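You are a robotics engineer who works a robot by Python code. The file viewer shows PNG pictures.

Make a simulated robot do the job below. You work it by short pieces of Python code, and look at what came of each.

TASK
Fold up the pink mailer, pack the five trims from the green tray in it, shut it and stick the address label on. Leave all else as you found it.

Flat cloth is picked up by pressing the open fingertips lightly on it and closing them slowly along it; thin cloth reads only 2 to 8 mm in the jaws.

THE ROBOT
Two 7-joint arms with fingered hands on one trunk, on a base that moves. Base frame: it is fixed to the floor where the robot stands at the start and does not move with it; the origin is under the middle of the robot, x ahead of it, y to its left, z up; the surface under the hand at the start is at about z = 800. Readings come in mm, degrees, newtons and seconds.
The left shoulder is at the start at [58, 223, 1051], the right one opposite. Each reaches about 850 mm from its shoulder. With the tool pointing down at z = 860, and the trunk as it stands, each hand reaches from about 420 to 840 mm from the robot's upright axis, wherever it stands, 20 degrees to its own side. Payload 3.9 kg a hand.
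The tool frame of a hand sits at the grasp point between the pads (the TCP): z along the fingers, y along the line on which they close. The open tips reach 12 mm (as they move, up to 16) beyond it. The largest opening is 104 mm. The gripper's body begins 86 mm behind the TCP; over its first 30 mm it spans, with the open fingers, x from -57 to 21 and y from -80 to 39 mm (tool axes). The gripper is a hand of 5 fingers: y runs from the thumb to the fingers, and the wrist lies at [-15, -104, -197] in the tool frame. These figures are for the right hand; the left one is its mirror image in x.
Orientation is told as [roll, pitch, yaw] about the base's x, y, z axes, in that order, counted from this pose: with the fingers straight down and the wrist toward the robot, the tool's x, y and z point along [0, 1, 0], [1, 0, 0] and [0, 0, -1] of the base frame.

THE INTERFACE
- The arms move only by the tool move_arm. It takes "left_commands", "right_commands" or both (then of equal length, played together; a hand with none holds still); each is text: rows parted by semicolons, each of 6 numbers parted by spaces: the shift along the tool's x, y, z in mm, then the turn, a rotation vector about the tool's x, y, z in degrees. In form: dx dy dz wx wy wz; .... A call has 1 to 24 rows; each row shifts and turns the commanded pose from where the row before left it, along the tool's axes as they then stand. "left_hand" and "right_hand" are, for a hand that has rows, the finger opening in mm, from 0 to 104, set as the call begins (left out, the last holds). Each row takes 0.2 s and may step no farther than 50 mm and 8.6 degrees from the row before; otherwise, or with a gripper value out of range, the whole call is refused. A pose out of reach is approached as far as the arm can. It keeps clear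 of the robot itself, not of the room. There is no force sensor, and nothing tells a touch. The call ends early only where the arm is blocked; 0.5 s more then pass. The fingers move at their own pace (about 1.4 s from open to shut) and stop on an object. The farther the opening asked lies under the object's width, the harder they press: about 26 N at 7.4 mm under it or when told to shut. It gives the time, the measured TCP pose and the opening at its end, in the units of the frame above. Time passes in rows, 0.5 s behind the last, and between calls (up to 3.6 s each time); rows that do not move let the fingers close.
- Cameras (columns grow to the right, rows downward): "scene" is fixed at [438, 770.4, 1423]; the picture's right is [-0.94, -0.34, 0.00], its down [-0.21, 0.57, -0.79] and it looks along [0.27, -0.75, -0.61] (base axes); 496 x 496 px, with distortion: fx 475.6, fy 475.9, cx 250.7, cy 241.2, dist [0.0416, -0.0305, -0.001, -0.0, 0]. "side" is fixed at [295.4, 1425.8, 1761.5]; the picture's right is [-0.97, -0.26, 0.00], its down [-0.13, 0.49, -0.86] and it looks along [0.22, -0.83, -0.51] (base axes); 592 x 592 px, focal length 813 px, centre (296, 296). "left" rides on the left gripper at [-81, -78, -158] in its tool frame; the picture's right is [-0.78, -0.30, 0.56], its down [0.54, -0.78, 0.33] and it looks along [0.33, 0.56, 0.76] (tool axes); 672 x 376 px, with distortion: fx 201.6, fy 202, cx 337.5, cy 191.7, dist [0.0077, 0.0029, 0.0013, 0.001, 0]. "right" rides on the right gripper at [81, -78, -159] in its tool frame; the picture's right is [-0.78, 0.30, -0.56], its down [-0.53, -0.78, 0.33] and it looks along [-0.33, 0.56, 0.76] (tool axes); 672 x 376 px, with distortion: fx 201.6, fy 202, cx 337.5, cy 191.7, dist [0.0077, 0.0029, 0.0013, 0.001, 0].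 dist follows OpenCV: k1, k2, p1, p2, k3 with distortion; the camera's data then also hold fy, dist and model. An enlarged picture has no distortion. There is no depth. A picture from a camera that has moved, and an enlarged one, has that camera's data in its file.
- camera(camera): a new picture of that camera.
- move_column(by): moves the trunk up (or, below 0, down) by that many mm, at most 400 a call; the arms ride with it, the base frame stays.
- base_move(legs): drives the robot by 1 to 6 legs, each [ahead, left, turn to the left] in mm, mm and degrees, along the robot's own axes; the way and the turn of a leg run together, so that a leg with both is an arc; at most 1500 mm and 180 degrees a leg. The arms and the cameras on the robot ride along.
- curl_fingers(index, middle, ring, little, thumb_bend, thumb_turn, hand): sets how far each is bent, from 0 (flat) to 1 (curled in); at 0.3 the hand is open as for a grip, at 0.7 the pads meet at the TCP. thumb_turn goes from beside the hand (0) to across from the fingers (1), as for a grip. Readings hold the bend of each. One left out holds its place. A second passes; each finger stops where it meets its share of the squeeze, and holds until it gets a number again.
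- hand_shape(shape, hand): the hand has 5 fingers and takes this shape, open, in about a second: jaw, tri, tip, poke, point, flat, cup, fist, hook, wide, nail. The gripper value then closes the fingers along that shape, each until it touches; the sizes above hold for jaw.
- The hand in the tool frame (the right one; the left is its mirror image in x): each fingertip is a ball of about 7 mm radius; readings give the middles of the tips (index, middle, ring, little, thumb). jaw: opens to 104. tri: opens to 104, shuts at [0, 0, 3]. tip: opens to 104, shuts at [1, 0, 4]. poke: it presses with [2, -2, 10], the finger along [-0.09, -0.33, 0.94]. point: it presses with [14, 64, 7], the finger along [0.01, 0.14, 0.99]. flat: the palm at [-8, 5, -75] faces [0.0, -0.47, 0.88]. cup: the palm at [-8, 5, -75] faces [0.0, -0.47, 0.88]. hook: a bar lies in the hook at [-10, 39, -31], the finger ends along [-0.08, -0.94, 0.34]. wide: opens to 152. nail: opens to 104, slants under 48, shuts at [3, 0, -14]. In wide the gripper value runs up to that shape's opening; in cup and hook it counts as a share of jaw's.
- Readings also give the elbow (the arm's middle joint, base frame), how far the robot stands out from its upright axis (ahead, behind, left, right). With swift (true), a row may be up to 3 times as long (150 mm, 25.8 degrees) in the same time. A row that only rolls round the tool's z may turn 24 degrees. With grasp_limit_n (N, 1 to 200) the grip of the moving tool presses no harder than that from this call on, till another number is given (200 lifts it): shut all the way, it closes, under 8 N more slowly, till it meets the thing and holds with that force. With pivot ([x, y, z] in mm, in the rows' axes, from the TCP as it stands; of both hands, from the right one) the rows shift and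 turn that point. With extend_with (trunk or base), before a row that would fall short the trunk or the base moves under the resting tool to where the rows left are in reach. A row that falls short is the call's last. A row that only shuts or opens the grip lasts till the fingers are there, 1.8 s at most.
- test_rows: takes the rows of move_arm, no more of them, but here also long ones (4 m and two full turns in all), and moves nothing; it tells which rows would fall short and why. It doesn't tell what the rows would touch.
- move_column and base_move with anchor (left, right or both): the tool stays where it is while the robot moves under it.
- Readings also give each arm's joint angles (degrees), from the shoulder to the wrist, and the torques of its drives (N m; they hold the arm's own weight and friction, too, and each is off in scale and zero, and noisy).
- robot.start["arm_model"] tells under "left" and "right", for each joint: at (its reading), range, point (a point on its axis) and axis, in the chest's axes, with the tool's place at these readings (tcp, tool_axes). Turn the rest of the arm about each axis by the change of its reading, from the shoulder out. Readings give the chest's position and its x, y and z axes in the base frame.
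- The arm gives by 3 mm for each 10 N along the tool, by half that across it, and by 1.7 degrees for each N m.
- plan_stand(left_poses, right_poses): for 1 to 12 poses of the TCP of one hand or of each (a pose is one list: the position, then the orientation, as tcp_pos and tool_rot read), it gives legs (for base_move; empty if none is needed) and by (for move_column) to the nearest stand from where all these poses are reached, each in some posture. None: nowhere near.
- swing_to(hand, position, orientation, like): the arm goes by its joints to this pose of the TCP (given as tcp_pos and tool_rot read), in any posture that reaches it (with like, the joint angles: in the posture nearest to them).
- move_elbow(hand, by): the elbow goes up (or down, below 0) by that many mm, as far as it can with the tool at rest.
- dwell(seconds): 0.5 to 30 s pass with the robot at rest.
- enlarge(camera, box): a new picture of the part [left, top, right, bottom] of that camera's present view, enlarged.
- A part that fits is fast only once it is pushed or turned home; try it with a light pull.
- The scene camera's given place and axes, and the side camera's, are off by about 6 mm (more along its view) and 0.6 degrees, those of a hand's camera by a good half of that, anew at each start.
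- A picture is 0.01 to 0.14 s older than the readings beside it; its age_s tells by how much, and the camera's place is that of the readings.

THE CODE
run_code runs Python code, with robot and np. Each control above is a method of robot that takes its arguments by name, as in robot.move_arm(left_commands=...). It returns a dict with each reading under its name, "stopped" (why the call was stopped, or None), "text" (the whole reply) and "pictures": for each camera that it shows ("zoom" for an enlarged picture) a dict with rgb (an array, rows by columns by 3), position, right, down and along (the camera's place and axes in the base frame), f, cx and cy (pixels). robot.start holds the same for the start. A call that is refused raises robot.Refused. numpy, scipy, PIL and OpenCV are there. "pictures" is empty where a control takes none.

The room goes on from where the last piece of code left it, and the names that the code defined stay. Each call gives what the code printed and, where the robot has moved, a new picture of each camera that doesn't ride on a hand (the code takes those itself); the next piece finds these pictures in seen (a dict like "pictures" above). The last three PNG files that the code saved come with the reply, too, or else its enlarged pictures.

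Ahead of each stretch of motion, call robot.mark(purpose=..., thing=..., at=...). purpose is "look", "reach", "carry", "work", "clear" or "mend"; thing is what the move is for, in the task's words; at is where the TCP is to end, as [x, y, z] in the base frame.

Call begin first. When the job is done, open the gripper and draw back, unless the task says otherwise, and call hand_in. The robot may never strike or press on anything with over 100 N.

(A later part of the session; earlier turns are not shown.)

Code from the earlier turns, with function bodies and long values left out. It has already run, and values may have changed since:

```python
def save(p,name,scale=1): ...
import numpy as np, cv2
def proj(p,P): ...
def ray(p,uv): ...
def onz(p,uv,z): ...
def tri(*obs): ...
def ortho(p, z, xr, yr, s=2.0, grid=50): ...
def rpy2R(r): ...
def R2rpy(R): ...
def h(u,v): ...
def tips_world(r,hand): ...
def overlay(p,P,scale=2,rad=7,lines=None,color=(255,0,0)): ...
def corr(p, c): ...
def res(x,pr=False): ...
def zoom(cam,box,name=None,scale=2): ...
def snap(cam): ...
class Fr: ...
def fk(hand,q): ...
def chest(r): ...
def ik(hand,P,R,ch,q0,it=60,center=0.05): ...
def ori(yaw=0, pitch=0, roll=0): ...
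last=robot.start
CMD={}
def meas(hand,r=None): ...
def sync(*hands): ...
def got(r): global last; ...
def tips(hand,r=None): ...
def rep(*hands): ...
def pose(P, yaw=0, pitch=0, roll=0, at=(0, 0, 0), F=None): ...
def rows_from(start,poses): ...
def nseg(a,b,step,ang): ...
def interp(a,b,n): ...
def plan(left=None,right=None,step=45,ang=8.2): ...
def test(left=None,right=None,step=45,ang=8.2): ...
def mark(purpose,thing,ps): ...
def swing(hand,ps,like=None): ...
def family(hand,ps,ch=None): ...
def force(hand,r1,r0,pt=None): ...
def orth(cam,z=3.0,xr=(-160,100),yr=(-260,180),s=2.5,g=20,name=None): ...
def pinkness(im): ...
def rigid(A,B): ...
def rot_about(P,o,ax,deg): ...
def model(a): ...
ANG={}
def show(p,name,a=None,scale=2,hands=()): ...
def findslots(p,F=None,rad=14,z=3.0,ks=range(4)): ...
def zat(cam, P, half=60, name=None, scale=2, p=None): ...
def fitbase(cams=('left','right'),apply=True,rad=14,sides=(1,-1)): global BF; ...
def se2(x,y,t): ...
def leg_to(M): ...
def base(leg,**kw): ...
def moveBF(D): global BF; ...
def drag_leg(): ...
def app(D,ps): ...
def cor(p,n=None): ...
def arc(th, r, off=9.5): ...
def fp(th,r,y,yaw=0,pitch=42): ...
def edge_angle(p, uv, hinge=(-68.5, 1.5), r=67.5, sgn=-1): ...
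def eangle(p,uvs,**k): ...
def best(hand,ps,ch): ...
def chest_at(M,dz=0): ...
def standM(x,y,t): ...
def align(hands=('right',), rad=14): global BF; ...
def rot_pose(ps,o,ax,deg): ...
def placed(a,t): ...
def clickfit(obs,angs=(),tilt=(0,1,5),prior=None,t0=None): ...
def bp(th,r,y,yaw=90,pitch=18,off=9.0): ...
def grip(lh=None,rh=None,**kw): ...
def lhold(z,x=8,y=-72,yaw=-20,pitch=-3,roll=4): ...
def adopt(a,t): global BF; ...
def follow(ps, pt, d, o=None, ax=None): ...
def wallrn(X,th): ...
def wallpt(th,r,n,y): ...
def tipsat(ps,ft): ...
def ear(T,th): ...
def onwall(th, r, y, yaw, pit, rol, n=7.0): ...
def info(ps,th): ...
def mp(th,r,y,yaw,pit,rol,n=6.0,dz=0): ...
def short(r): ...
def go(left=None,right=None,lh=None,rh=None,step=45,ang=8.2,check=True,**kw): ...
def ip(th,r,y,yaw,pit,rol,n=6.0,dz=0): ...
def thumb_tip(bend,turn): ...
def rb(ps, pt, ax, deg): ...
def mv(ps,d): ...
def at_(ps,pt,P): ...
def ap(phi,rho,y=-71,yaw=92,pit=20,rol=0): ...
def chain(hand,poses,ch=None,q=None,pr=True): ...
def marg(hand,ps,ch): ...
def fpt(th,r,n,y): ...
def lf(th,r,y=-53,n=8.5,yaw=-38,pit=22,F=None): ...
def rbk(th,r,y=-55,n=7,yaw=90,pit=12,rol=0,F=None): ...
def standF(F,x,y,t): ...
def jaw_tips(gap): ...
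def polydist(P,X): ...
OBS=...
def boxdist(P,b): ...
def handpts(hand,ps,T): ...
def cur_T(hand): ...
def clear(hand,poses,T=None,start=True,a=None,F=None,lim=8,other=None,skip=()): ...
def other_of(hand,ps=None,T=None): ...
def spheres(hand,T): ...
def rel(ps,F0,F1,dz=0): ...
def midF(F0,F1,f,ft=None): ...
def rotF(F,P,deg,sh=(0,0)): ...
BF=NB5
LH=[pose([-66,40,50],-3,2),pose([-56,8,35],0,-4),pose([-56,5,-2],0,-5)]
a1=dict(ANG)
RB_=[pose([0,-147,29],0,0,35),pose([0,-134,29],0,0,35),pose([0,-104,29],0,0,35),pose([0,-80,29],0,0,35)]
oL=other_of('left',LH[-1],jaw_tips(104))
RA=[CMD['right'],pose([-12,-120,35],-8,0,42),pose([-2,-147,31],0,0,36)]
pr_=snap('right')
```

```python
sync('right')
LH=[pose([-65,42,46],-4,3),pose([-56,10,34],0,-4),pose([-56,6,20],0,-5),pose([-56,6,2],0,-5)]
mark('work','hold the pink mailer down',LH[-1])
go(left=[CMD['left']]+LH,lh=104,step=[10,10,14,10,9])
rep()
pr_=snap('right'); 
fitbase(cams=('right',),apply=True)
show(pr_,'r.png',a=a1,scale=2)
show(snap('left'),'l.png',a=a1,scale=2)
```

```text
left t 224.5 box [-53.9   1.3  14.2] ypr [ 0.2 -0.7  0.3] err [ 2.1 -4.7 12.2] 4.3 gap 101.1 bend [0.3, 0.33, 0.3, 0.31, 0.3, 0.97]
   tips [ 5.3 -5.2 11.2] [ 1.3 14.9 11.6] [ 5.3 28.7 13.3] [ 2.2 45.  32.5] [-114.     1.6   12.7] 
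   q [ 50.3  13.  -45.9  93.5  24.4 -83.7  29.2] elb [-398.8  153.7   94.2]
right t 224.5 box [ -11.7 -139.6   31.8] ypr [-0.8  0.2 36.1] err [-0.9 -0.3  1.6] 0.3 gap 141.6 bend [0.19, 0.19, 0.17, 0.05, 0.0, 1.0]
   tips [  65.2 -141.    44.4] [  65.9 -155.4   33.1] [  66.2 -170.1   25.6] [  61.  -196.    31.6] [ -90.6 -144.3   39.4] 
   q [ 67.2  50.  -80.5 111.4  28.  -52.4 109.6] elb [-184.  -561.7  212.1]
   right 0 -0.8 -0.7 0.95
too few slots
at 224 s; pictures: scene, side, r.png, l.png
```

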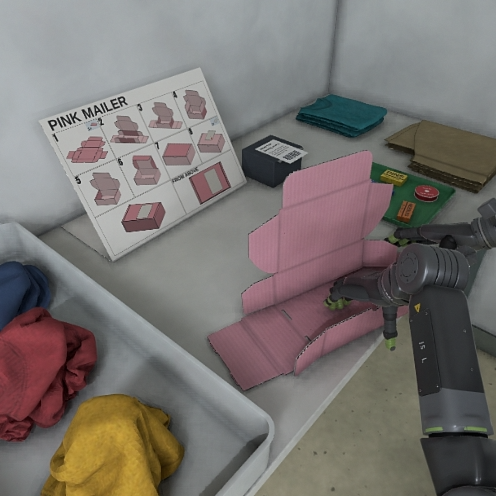

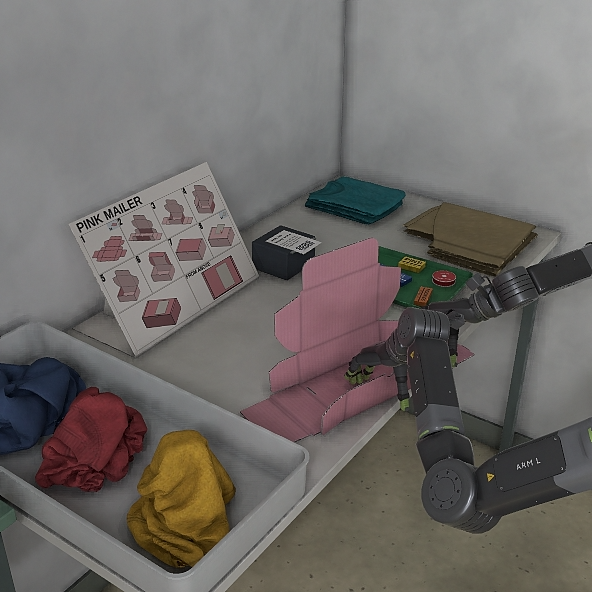

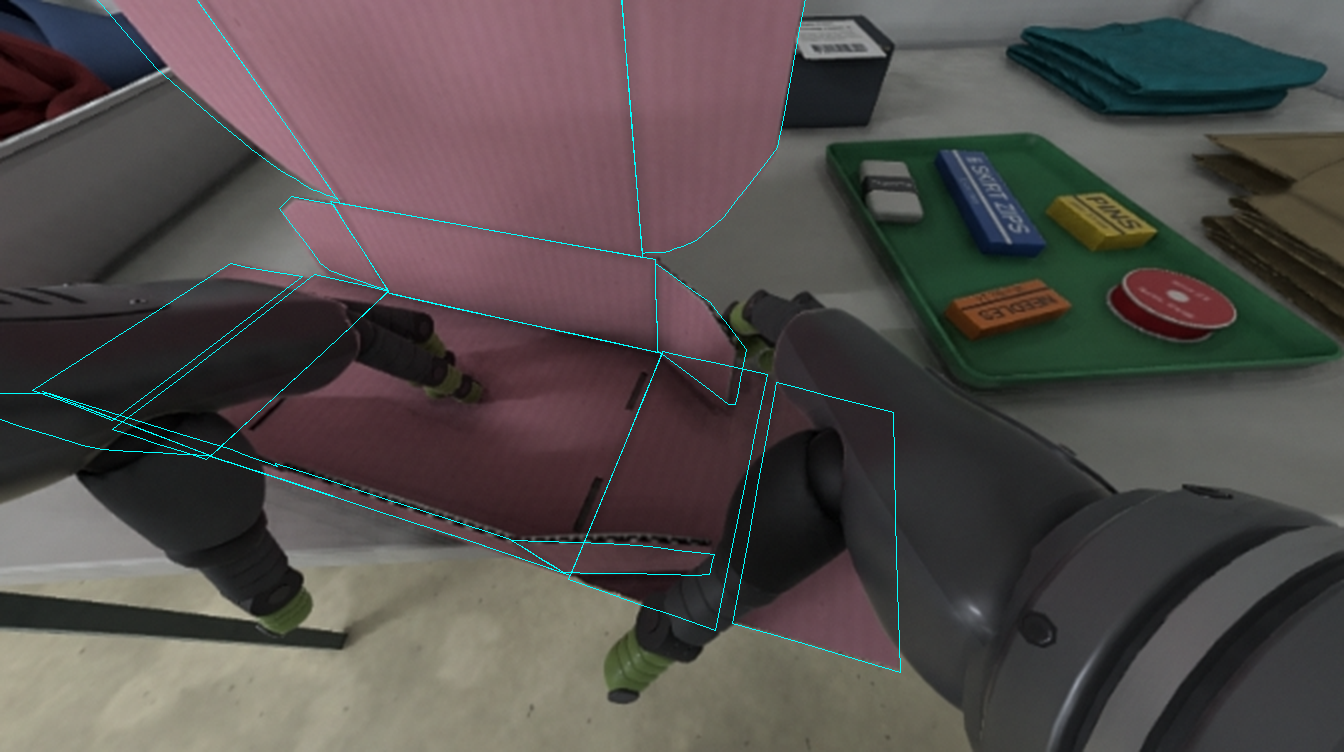

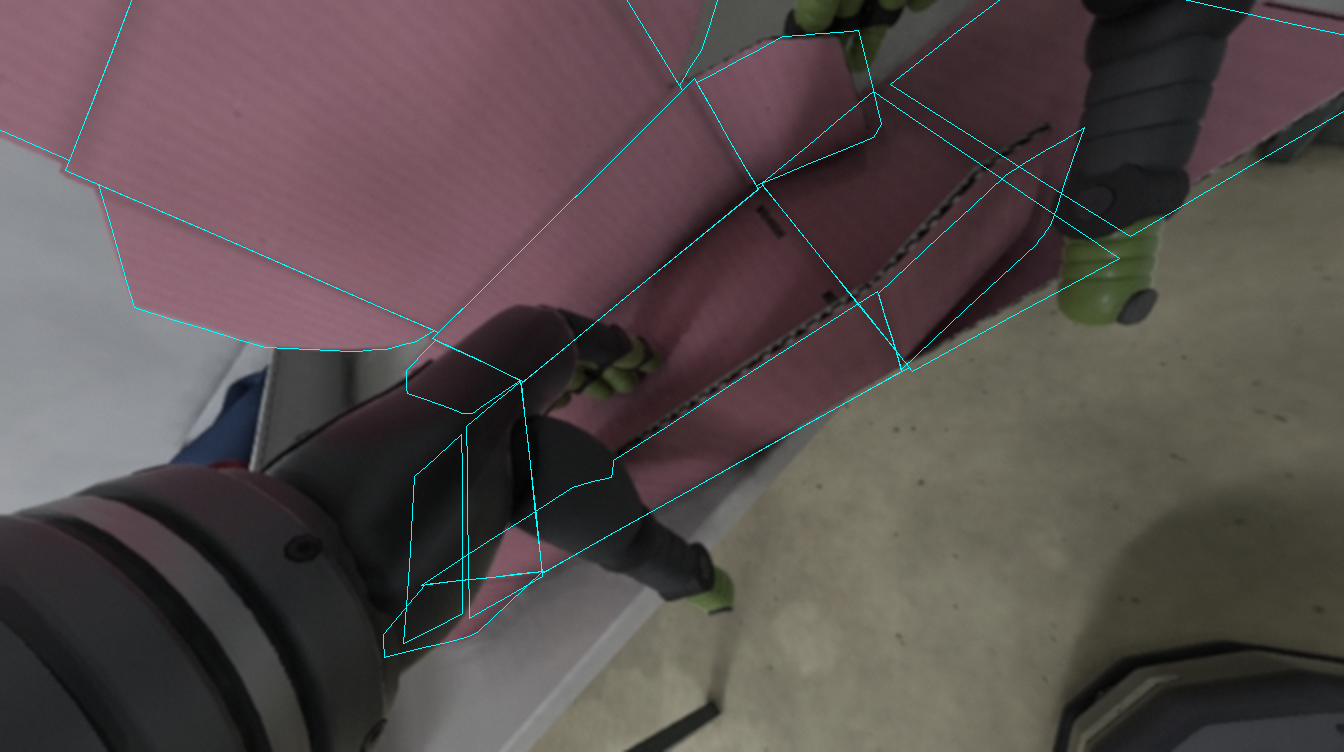

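```python
mark('work','right ears of the pink mailer',pose([0,-80,29],0,0,35))
s1=pose([0,-146,29],0,0,35)
go(right=[s1]+[s1]*8,rh=55,step=6)
rep('right')
pr_=snap('right'); 
a1.update(F=89,B=86,eBR=45,eFR=35)
show(pr_,'r.png',a=a1,scale=2)
show(snap('left'),'l.png',a=a1,scale=2)
```

```text
right t 227.2 box [   1.1 -149.7   33.1] ypr [-0.3  0.6 34.9] err [ 1.1 -3.7  4.1] 0.7 gap 61.8 bend [0.48, 0.49, 0.49, 0.49, 0.43, 1.0]
   tips [  36.7 -142.3   33.9] [  34.7 -156.9   23.8] [  36.  -173.2   17.4] [  38.1 -191.2   19.4] [ -41.7 -147.5   31.8] 
   q [ 68.4  50.8 -80.7 109.8  30.3 -51.1 106.5] elb [-182.9 -565.9  216.6]
at 228 s; pictures: scene, side, r.png, l.png
```

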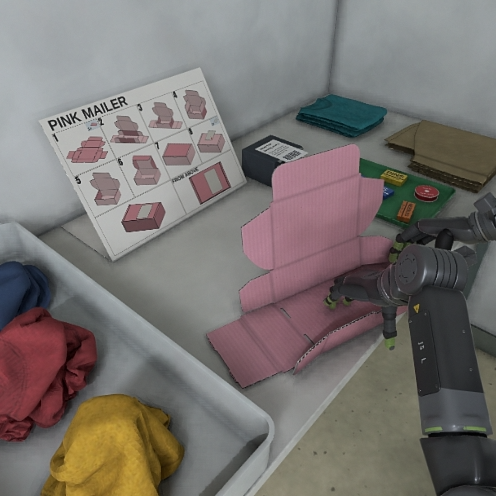

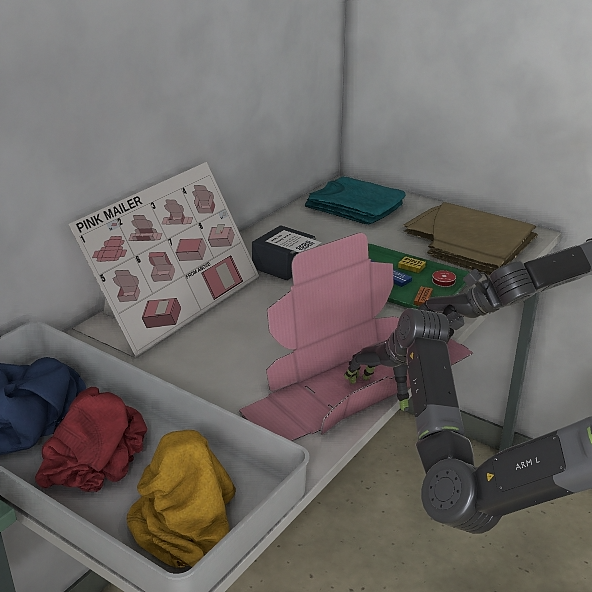

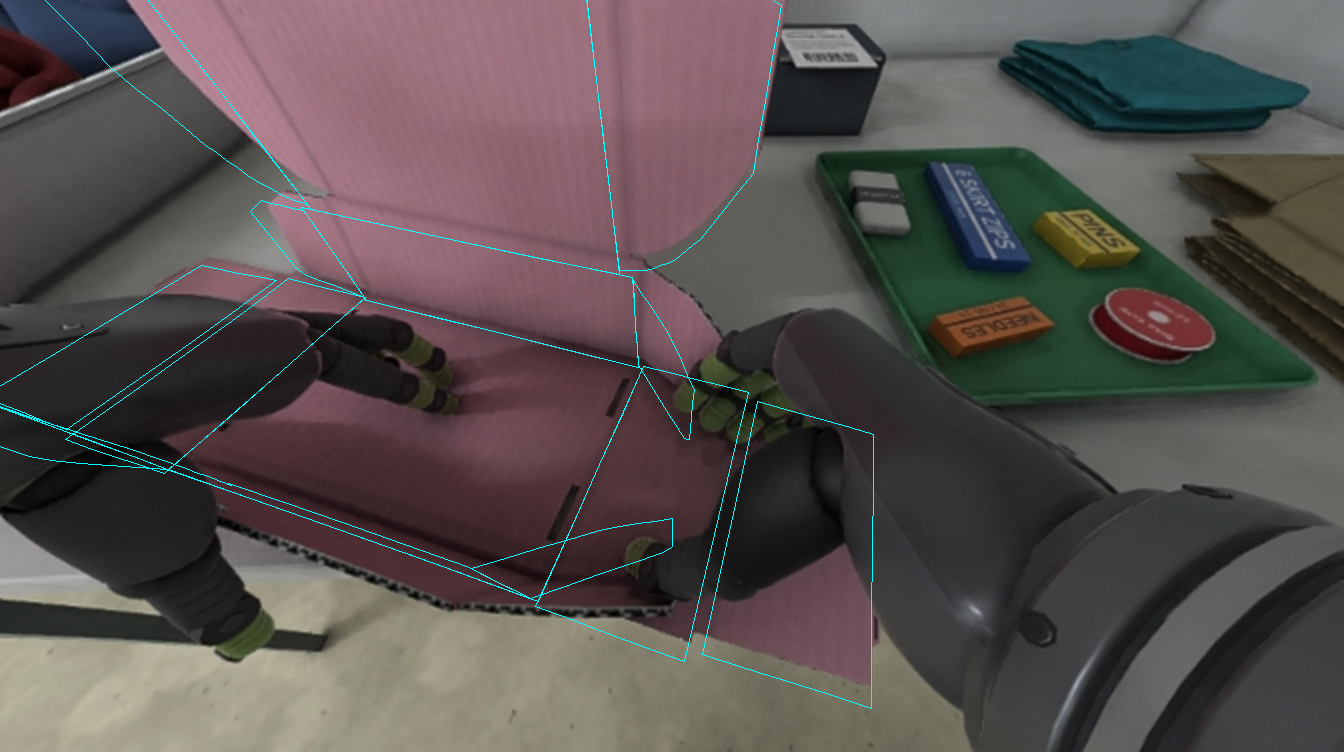

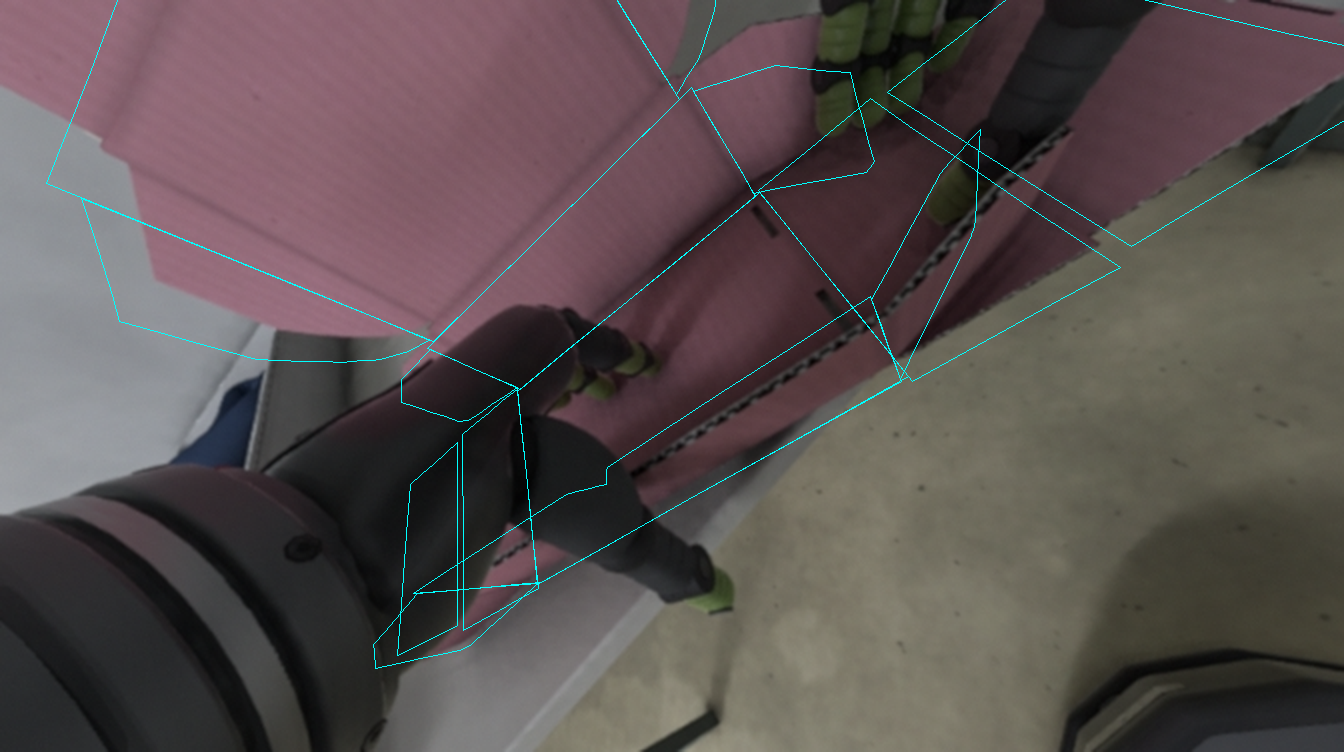

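```python
z1=zat('right',[30,-135,30],half=45,name='z1.png')
z2=zat('left',[0,-135,30],half=70,name='z2.png')
z3=zat('scene',[30,-130,30],half=70,name='z3.png')
print(last['text'])
```

```text
time_s: 227.2
left_tcp_pos: [442.8, 162.9, 810.3]
left_tool_rot: [0.1, 0.4, -39.8]
left_finger_gap: 104.7
left_shape: wide
left_bend: [0.3, 0.21, 0.3, 0.31, 0.27, 0.97]
left_fingertips: [[-5.1, 58.8, 2.9], [8.9, 74.1, 0.7], [27.3, 59.2, 0.3], [43.1, 57.1, -19.3], [0.0, -59.8, 0.9]]
left_joint angles: [49.8, 13.1, -46.0, 93.8, 24.1, -83.0, 29.3]
left_joint torques: [-1.14, 0.73, -7.81, -5.28, 2.57, -2.73, -0.15]
left_elbow: [275.4, 501.0, 894.4]
right_tcp_pos: [389.3, 13.4, 832.1]
right_tool_rot: [34.9, -0.6, -40.1]
right_finger_gap: 61.8
right_shape: wide
right_bend: [0.48, 0.49, 0.49, 0.49, 0.43, 1.0]
right_fingertips: [[6.5, 35.5, 4.0], [-11.3, 33.5, 3.9], [-28.3, 34.9, -0.2], [-41.9, 37.1, -12.1], [1.1, -42.8, 1.8]]
right_joint angles: [68.4, 50.8, -80.7, 109.8, 30.3, -51.1, 106.5]
right_joint torques: [14.1, 0.33, 6.12, 0.84, -0.32, 1.32, -0.14]
right_elbow: [-18.4, -188.8, 1015.6]
right joints allow a turn about the tool's z of: [120.0, -360.0]
trunk travel left (down, up): [-233.0, 158.0]
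robot x, y, heading: [-81.7, 331.5, -20.3]
stands out: [633.0, 403.0, 356.0, 535.0]
chest position: [-84.2, 333.3, 1117.9]
chest axes: [[0.9343, -0.3455, -0.0873], [0.3469, 0.9379, 0.0007], [0.0816, -0.0309, 0.9962]]
at 228 s; pictures: z1.png, z2.png, z3.png
```

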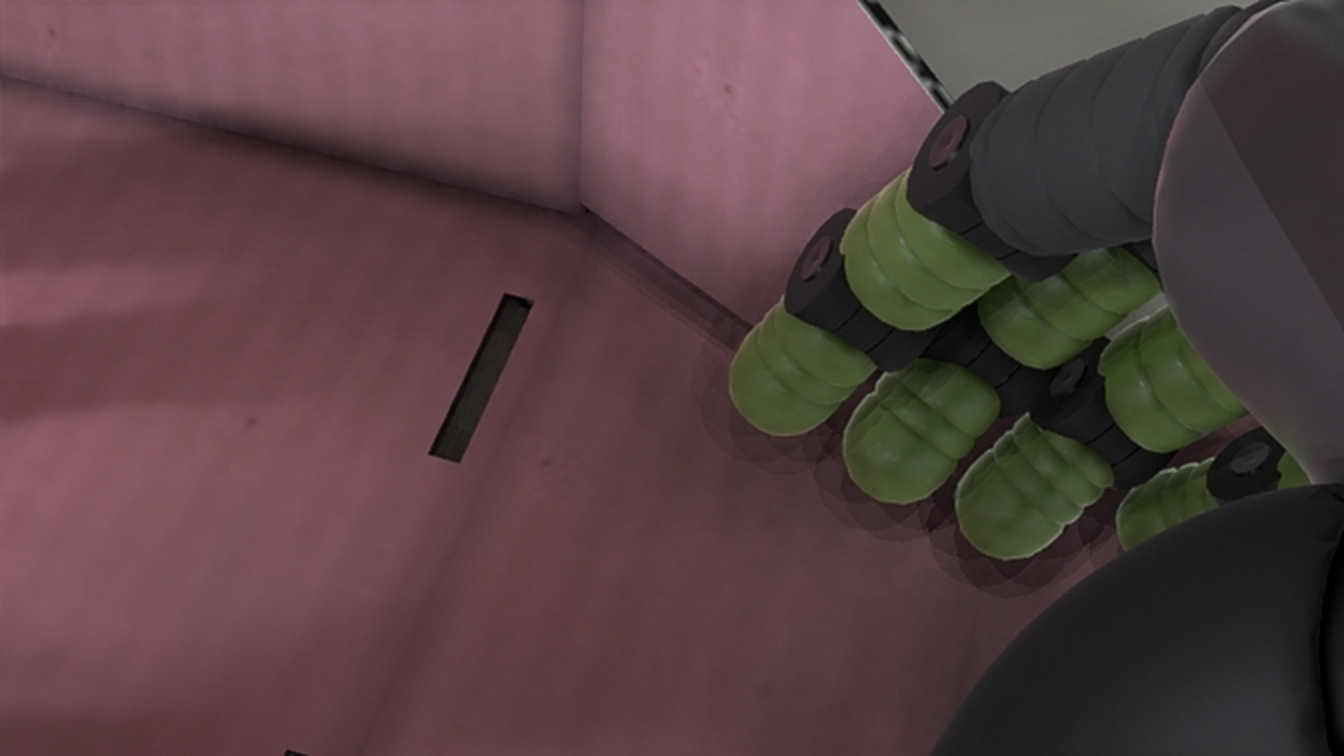

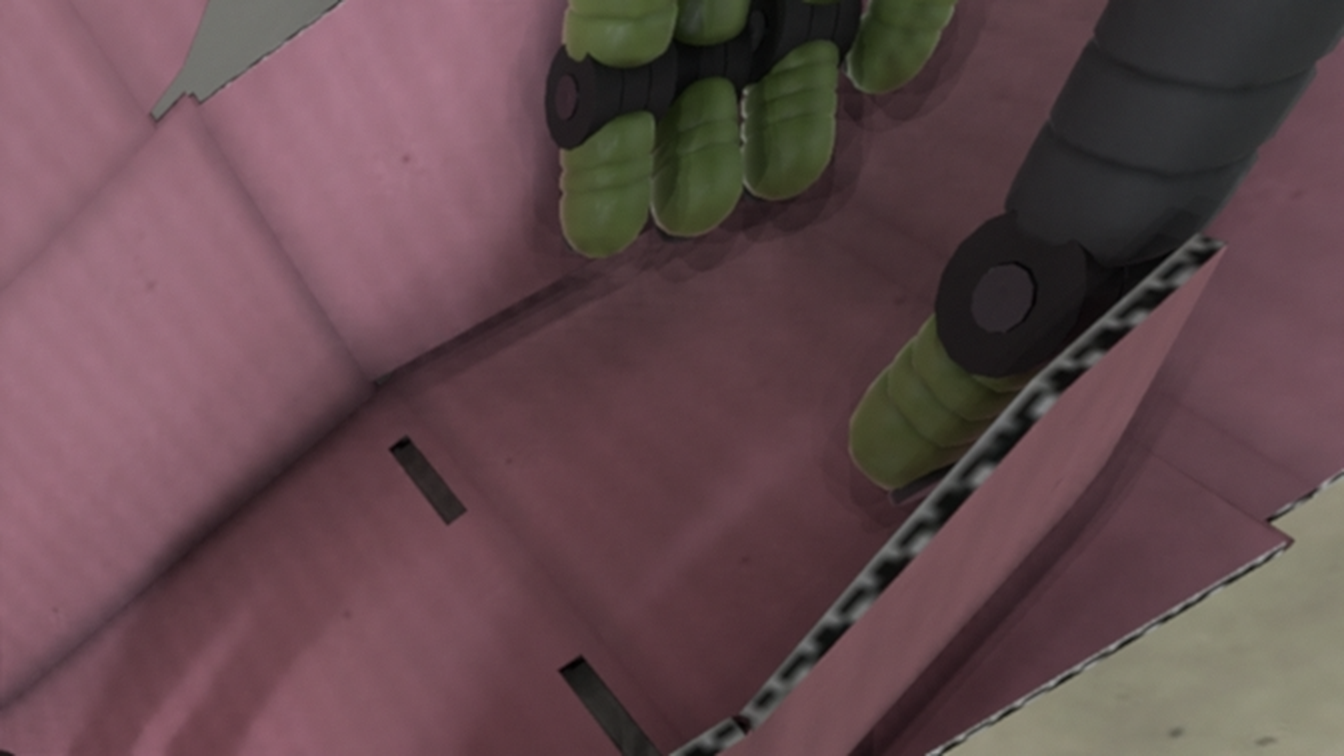

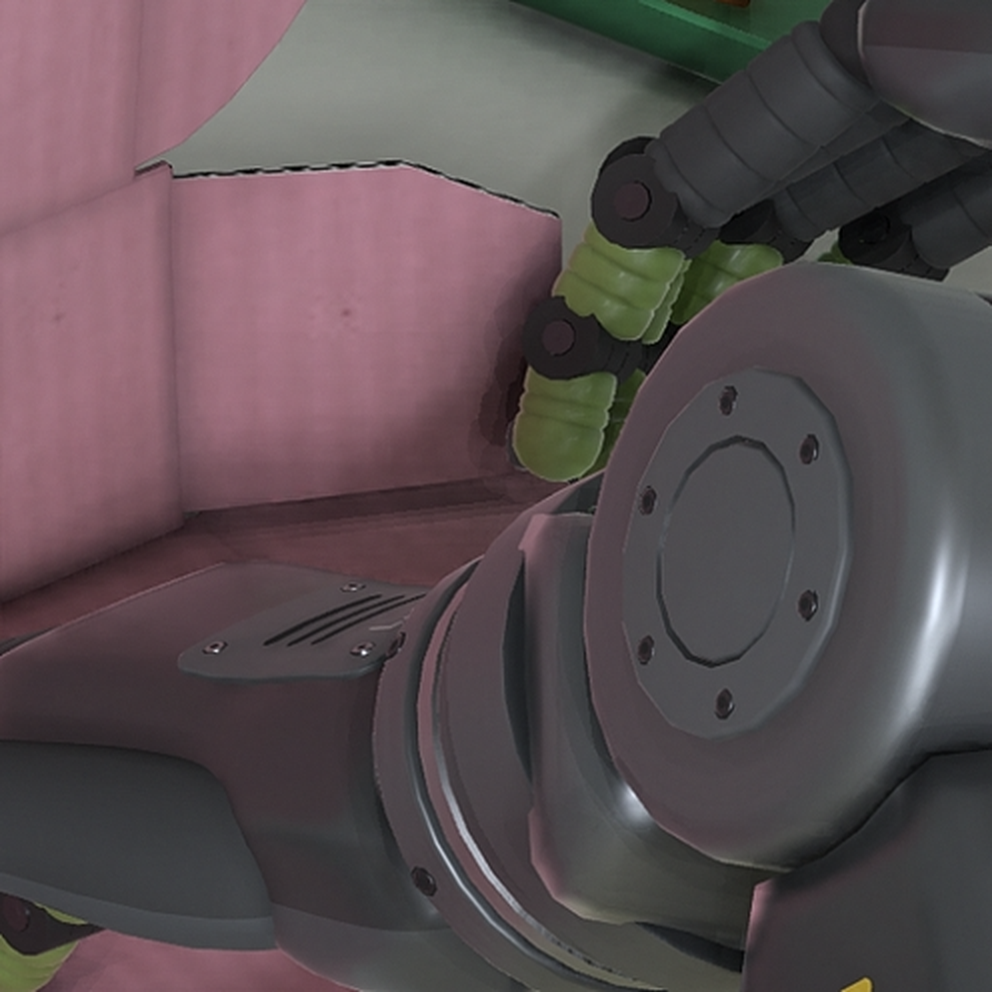

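```python
def earpt(side,which,th,l=48,z=26,off=8.5):
    # centre of a fingertip touching the outer face of an ear; side -1 right, +1 left; which +1 back, -1 front
    t=np.radians(th); d=np.array([-np.sin(t),np.cos(t)]); n=np.array([np.cos(t),np.sin(t)])
    P=np.array([68.5,104])+l*d+off*n
    return np.array([which*P[0],side*P[1],z])
J46=jaw_tips(46)
a1.update(F=87,B=84,eBR=28,eFR=15)
RW=[pose([0,-170,33],0,0,33),pose([4,-188,32],0,0,31),pose([34,-188,30],0,0,30)]
clear('right',RW,T=46,a=a1,lim=10)
mark('mend','right ears of the pink mailer',RW[-1])
go(right=RW,rh=46,step=[10,14,18])
rep()
pr_=snap('right'); 
fitbase(cams=('right','left'),apply=True)
show(pr_,'r.png',a=a1,scale=2)
show(snap('left'),'l.png',a=a1,scale=2)
```

```text
r 0 [  -0. -170.   33.] {'eFR': (8, 'thumb'), 'eBR': (-9, 'index'), 'oR': (5, 'ring'), 'iR': (6, 'ring'), 'table': (8, 'ring')}
  r 1 [   4. -188.   32.] {'eBR': (2, 'index'), 'iR': (8, 'ring')}
  r 2 [  34. -188.   30.] {'iR': (7, 'ring'), 'table': (9, 'ring')}
left t 230.6 box [-49.2  -1.5  14.3] ypr [-0.6 -0.   0.1] err [ 6.8 -7.5 12.3] 5.0 gap 105.6 bend [0.3, 0.28, 0.3, 0.31, 0.34, 0.97]
   tips [ 9.7 -9.3 11.8] [14.5  9.4 11.8] [10.3 25.1 14. ] [ 8.4 40.9 33.7] [-109.    -0.8   13.4] 
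   q [ 50.1  13.  -46.   93.6  24.3 -82.5  28.7] elb [-396.8  152.1   97.4]
right t 230.6 box [  36.6 -188.2   31. ] ypr [ 0.1 -0.  30.1] err [ 2.6 -0.2  1. ] 0.1 gap 46.1 bend [0.52, 0.52, 0.52, 0.53, 0.52, 1.0]
   tips [  66.1 -180.7   30.7] [  66.7 -195.    22.4] [  67.3 -212.1   16.9] [  68.4 -230.5   20.2] [   5.5 -186.9   27.7] 
   q [ 72.6  53.7 -82.7 104.8  39.  -48.8  96.4] elb [-183.9 -574.1  236.7]
   right 0 5.2 0.0 0.96
   right 1 5.5 0.0 0.96
   left 0 8.5 0.7 0.95
   left 1 6.8 0.3 0.77
shift [6.3 0.2] turn 0.13 resid 2.0
BF [489.2 125.4 799. ] -39.63
at 231 s; pictures: scene, side, r.png, l.png
```

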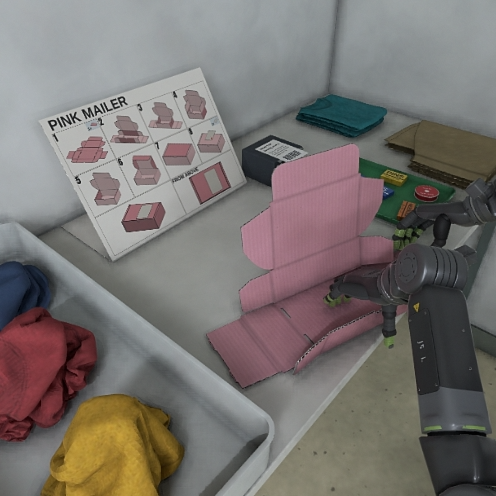

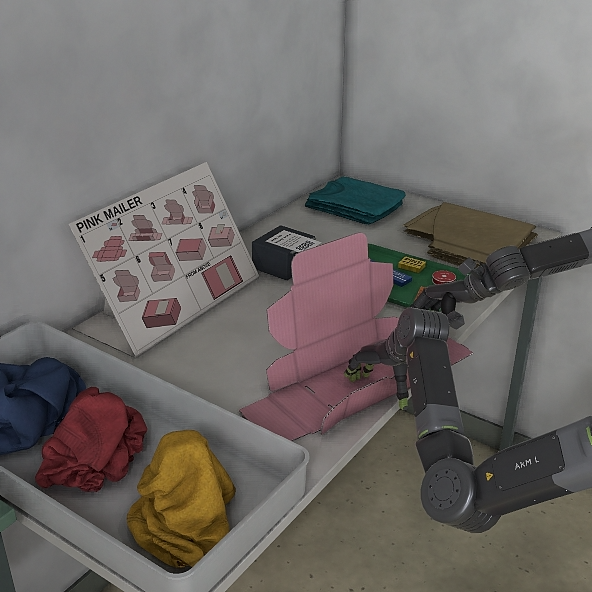

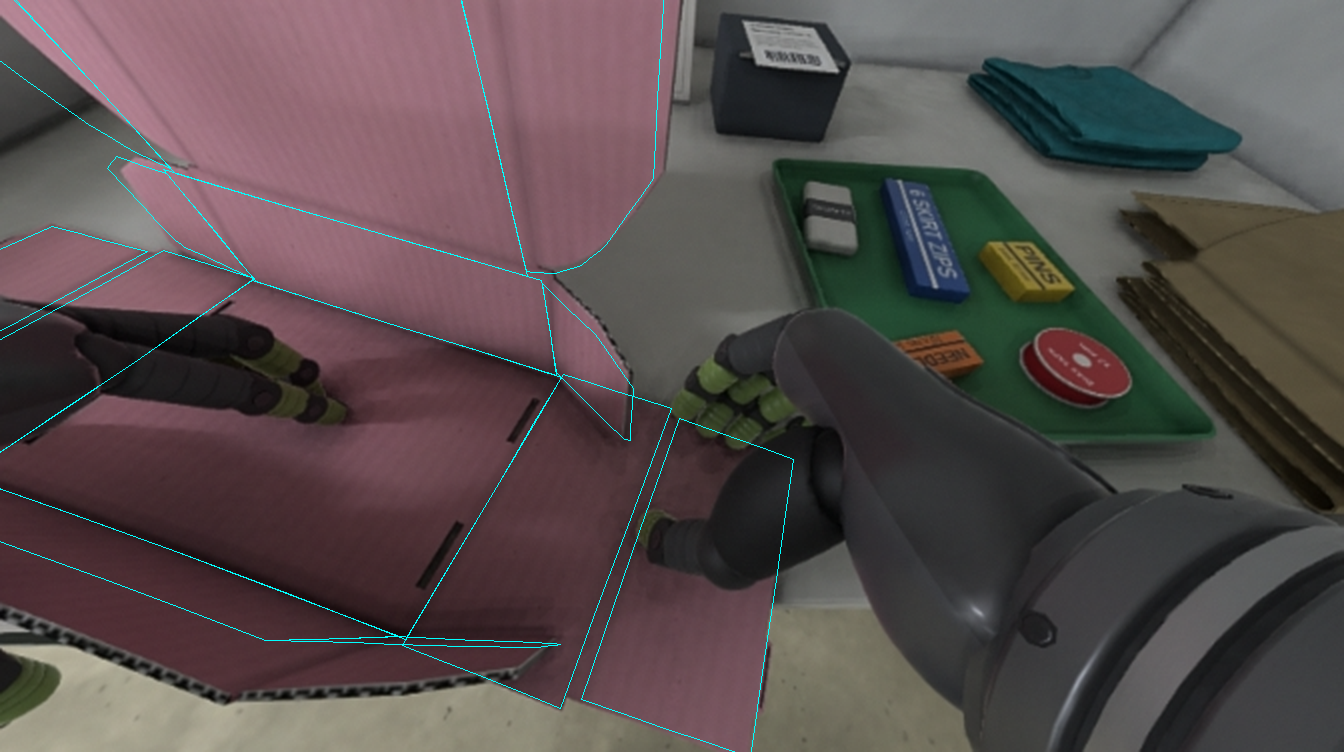

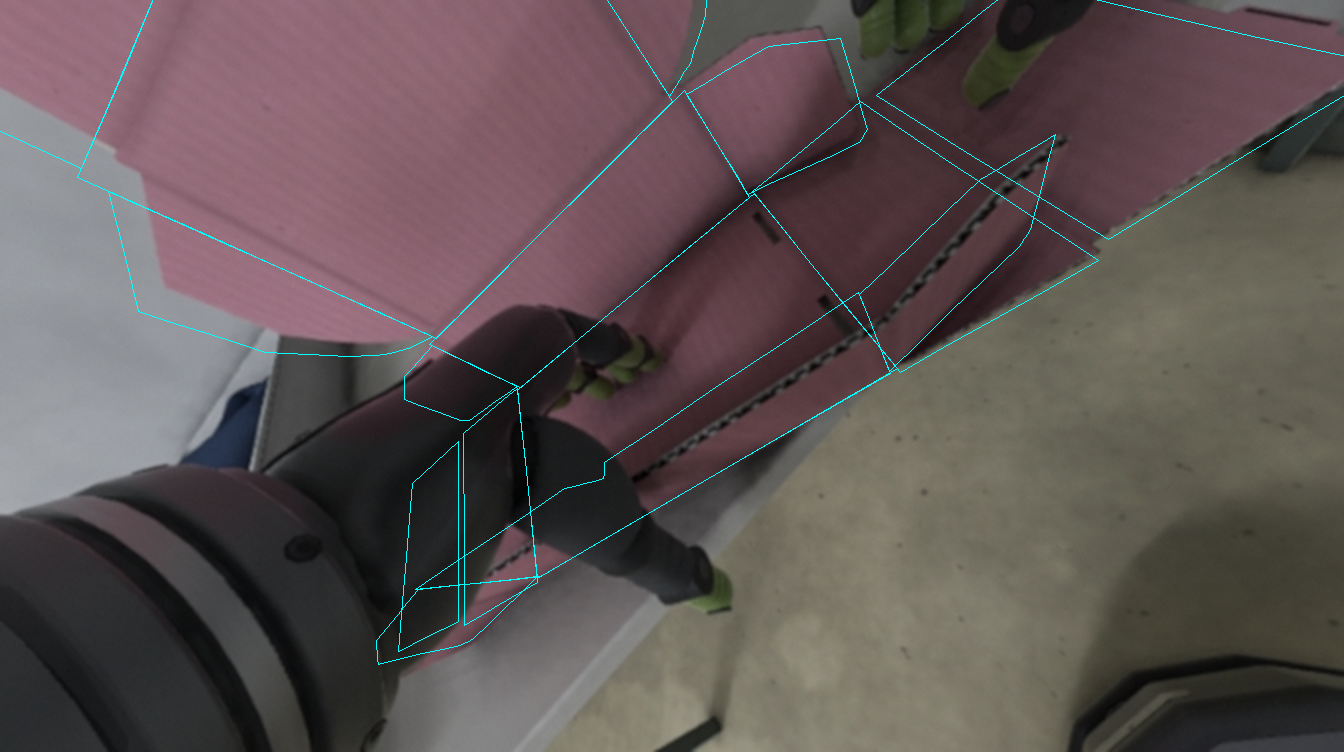

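```python
for i in range(4):
    r=got(robot.dwell(seconds=0.5))
    print(r['time_s'],BF.l(meas('left')[0]).round(1),r['left_bend'],r['left_finger_gap'],r['left_joint torques'])
rep('left')
pr_=snap('right'); pl_=snap('left')
fitbase(cams=('right','left'),apply=True)
a1.update(F=74,B=77,eBR=33,eFR=25)
show(pr_,'r.png',a=a1,scale=2)
show(pl_,'l.png',a=a1,scale=2)
```

```text
231.1 [-54.2  -2.6  14. ] [0.3, 0.28, 0.3, 0.31, 0.34, 0.97] 106.1 [-4.75, 4.61, -10.38, -5.82, 3.46, -5.56, -0.15]
231.7 [-54.1  -2.4  14. ] [0.3, 0.28, 0.3, 0.31, 0.34, 0.97] 106.1 [-4.96, 4.64, -10.34, -5.89, 3.47, -5.57, -0.1]
232.2 [-53.8  -2.1  14. ] [0.3, 0.28, 0.3, 0.31, 0.34, 0.97] 106.4 [-4.72, 4.74, -10.6, -5.87, 3.55, -5.76, -0.14]
232.7 [-53.7  -2.1  14. ] [0.3, 0.28, 0.3, 0.31, 0.34, 0.97] 106.4 [-5.14, 4.88, -10.49, -5.43, 3.54, -5.68, -0.14]
left t 232.7 box [-53.7  -2.1  14. ] ypr [-0.8 -0.1  0.1] err [ 8.6 -8.  12. ] 4.9 gap 106.4 bend [0.3, 0.28, 0.3, 0.31, 0.34, 0.97]
   tips [  5.2 -10.   11.4] [ 9.2  7.7 11.1] [ 5.9 24.4 13.6] [ 4.  40.2 33.3] [-113.5   -1.3   13.2] 
   q [ 50.3  12.9 -45.9  93.3  24.5 -82.4  28.6] elb [-403.2  153.7   96.8]
   right 0 -1.5 0.3 0.96
   right 1 -1.2 0.7 0.95
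   left 0 0.2 0.3 0.95
   left 1 -0.2 0.0 0.78
shift [-0.7  0.3] turn -0.0 resid 0.8
BF [488.9 126.  799. ] -39.63
at 233 s; pictures: scene, side, r.png, l.png
```

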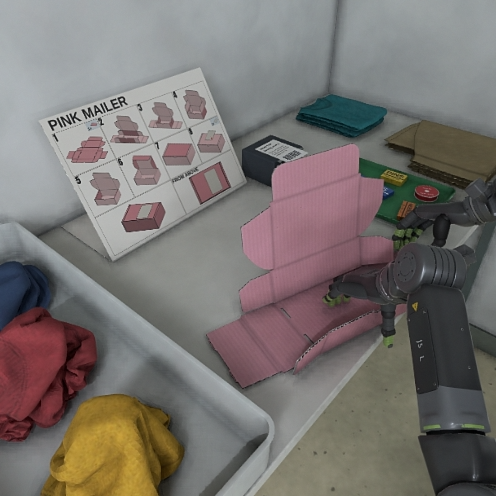

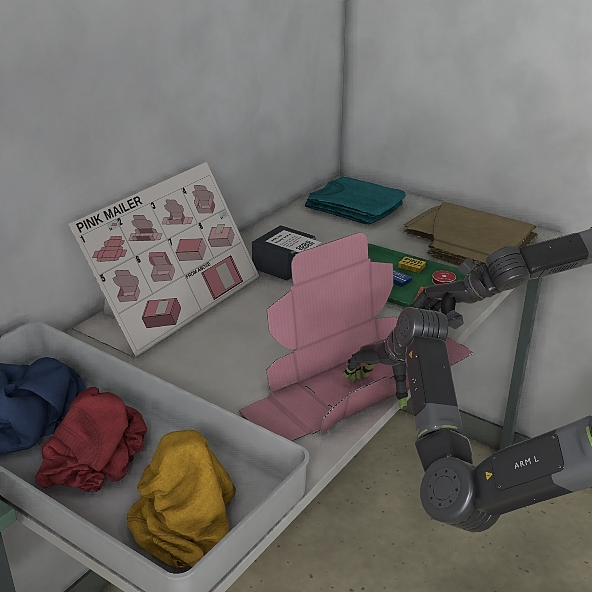

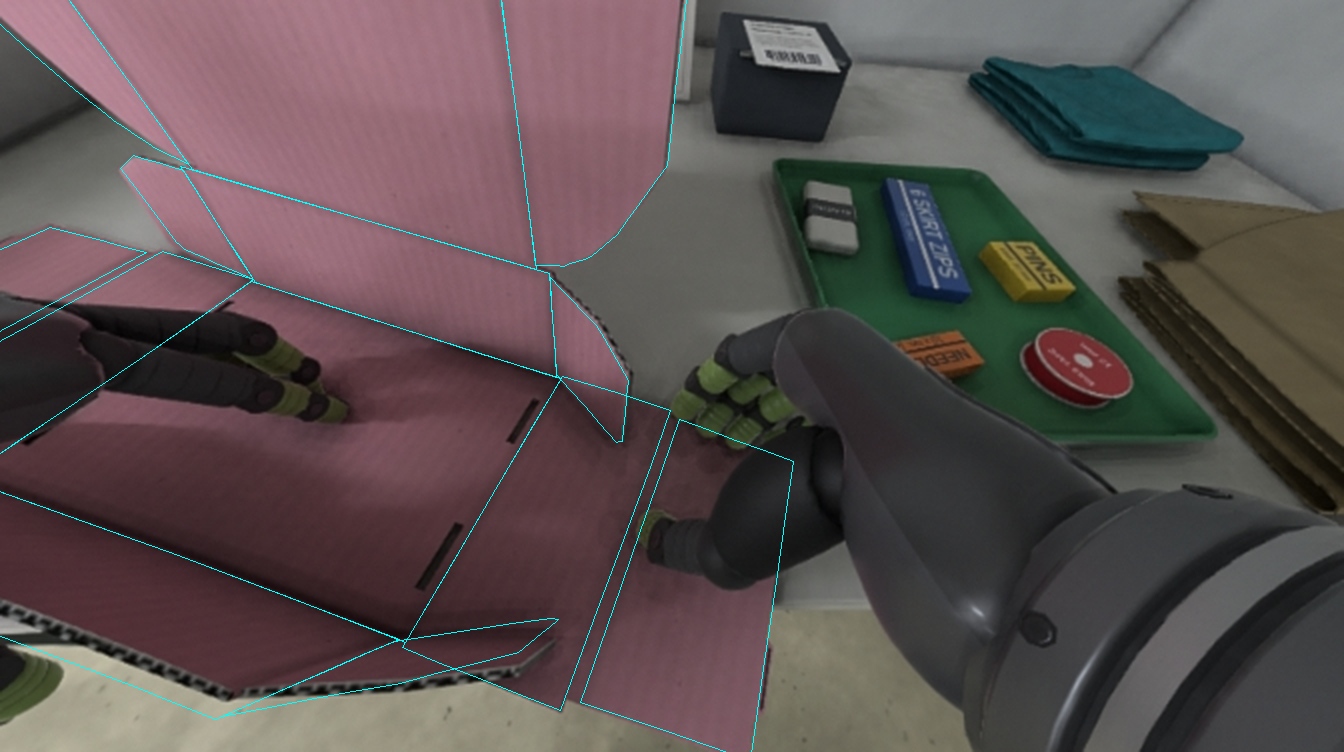

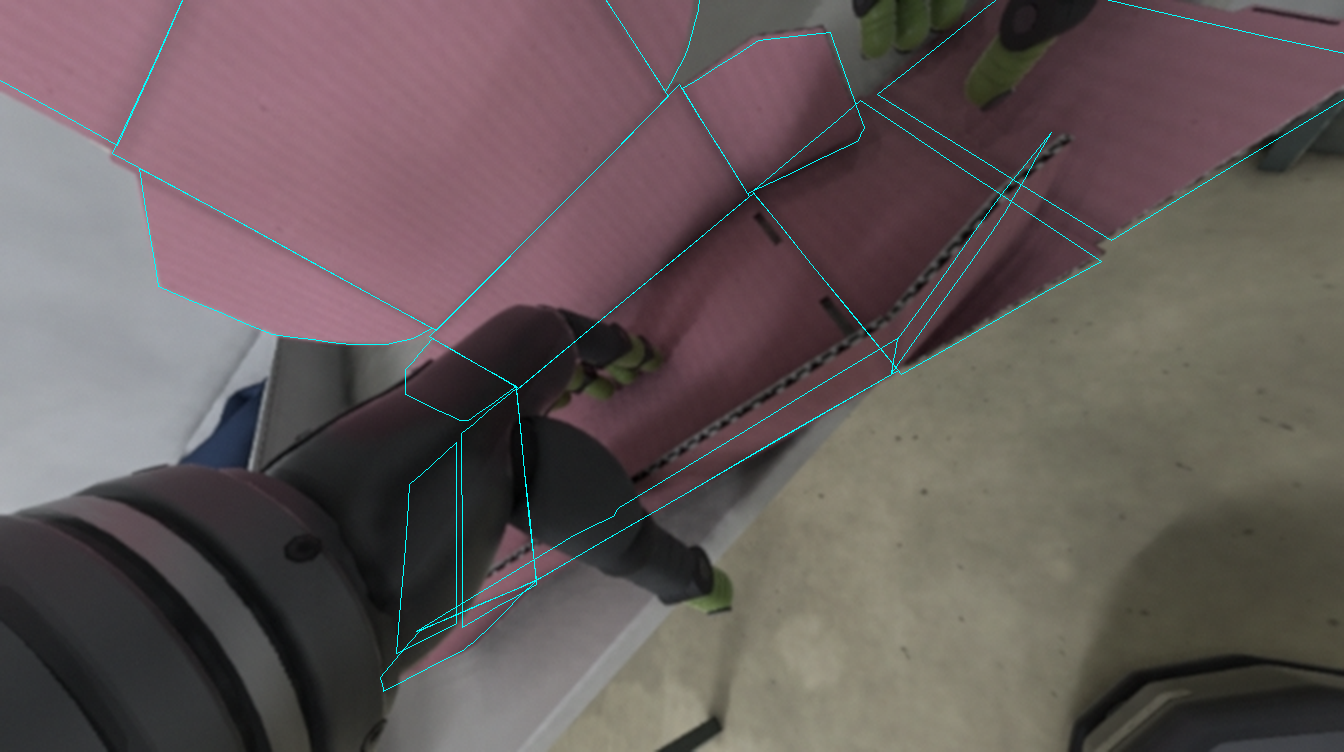

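```python
ANG.update(F=78.5,B=76,eBR=31,eFR=17)
def earpt(side,which,th,wall=85,l=48,s=22,off=8.5):
    t=np.radians(th); w=np.radians(wall)
    yv=104+l*np.cos(t)+off*np.sin(t); n=l*np.sin(t)-off*np.cos(t)   # n: inward from wall plane
    x=68.5+s*np.cos(w)-n*np.sin(w); z=1.5+s*np.sin(w)+n*np.cos(w)
    return np.array([which*x,side*yv,z])
o30=pose([0,0,0],0,0,30)
E1=[at_(o30,J46[0],[66,-156,27])]+[at_(o30,J46[0],earpt(-1,1,th,w)) for th,w in((30,78),(50,83),(72,80),(95,76),(115,74),(133,73))]
oL=other_of('left')
cur=True
for s,(th,w) in zip(E1,((31,76),(30,78),(50,83),(72,80),(95,76),(115,74),(133,73))):
    a2=dict(ANG); a2.update(eBR=th,B=w)
    clear('right',[s],T=46,a=a2,start=cur,lim=10,other=oL); cur=s
    print(tipsat(s,J46)[[0,2,4]].round())
```

```text
r 0 [  35. -164.   28.] {'iR': (5, 'ring'), 'table': (8, 'ring'), 'oR': (9, 'middle')}
[[  66. -156.   27.]
 [  66. -187.   15.]
 [   3. -162.   26.]]
  r 0 [  25. -157.   28.] {'eBR': (0, 'index'), 'oR': (6, 'ring'), 'iR': (4, 'ring'), 'table': (7, 'ring')}
[[  57. -150.   26.]
 [  57. -181.   14.]
 [  -6. -156.   25.]]
  r 0 [   9. -149.   28.] {'oR': (5, 'ring'), 'iR': (5, 'ring'), 'table': (7, 'ring'), 'eBR': (0, 'index')}
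[[  40. -141.   27.]
 [  40. -172.   15.]
 [ -23. -148.   26.]]
  r 0 [  -2. -135.   32.] {'oR': (6, 'ring'), 'table': (9, 'ring'), 'eBR': (0, 'index')}
[[  30. -127.   31.]
 [  30. -158.   18.]
 [ -33. -133.   29.]]
  r 0 [  -5. -116.   36.] {'oR': (10, 'ring'), 'eBR': (0, 'index')}
[[  27. -108.   35.]
 [  27. -139.   22.]
 [ -36. -114.   33.]]
  r 0 [ -2. -99.  37.] {'eBR': (0, 'index')}
[[  29.  -91.   36.]
 [  29. -122.   23.]
 [ -34.  -98.   34.]]
  r 0 [  4. -85.  36.] {'eBR': (0, 'index')}
[[  36.  -77.   34.]
 [  36. -109.   22.]
 [ -27.  -84.   33.]]
at 233 s; pictures: none, as the robot has not moved
```

```python
mark('work','back right ear of the pink mailer',E1[-1])
go(right=E1[:4],step=[14,6,7,8])
rep()
pr_=snap('right'); pl_=snap('left')
a1=dict(ANG); a1.update(eBR=72,B=80)
show(pr_,'r.png',a=a1,scale=2)
show(pl_,'l.png',a=a1,scale=2)
```

```text
left t 235.9 box [-53.2  -2.7  14.1] ypr [-1.   0.   0.1] err [ 8.4 -8.2 12.1] 5.1 gap 105.5 bend [0.3, 0.28, 0.3, 0.31, 0.3, 0.97]
   tips [  5.7 -10.8  11.6] [ 9.7  6.9 11.3] [ 6.5 23.6 13.8] [ 4.6 39.4 33.5] [-113.6   -1.4   12.1] 
   q [ 50.3  12.9 -45.9  93.4  24.5 -82.5  28.6] elb [-401.9  152.6  100. ]
right t 235.9 box [   1.3 -134.3   32.5] ypr [-0.2 -0.  30.1] err [2.8 0.3 0.6] 0.2 gap 46.0 bend [0.53, 0.52, 0.52, 0.53, 0.52, 1.0]
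   tips [  30.8 -126.8   32.2] [  31.4 -141.2   23.9] [  31.9 -158.3   18.4] [  33.  -176.7   21.7] [ -29.8 -132.9   29.2] 
   q [ 72.2  46.4 -82.5 107.2  33.5 -56.8 103.5] elb [-176.5 -541.7  223.9]
at 236 s; pictures: scene, side, r.png, l.png
```

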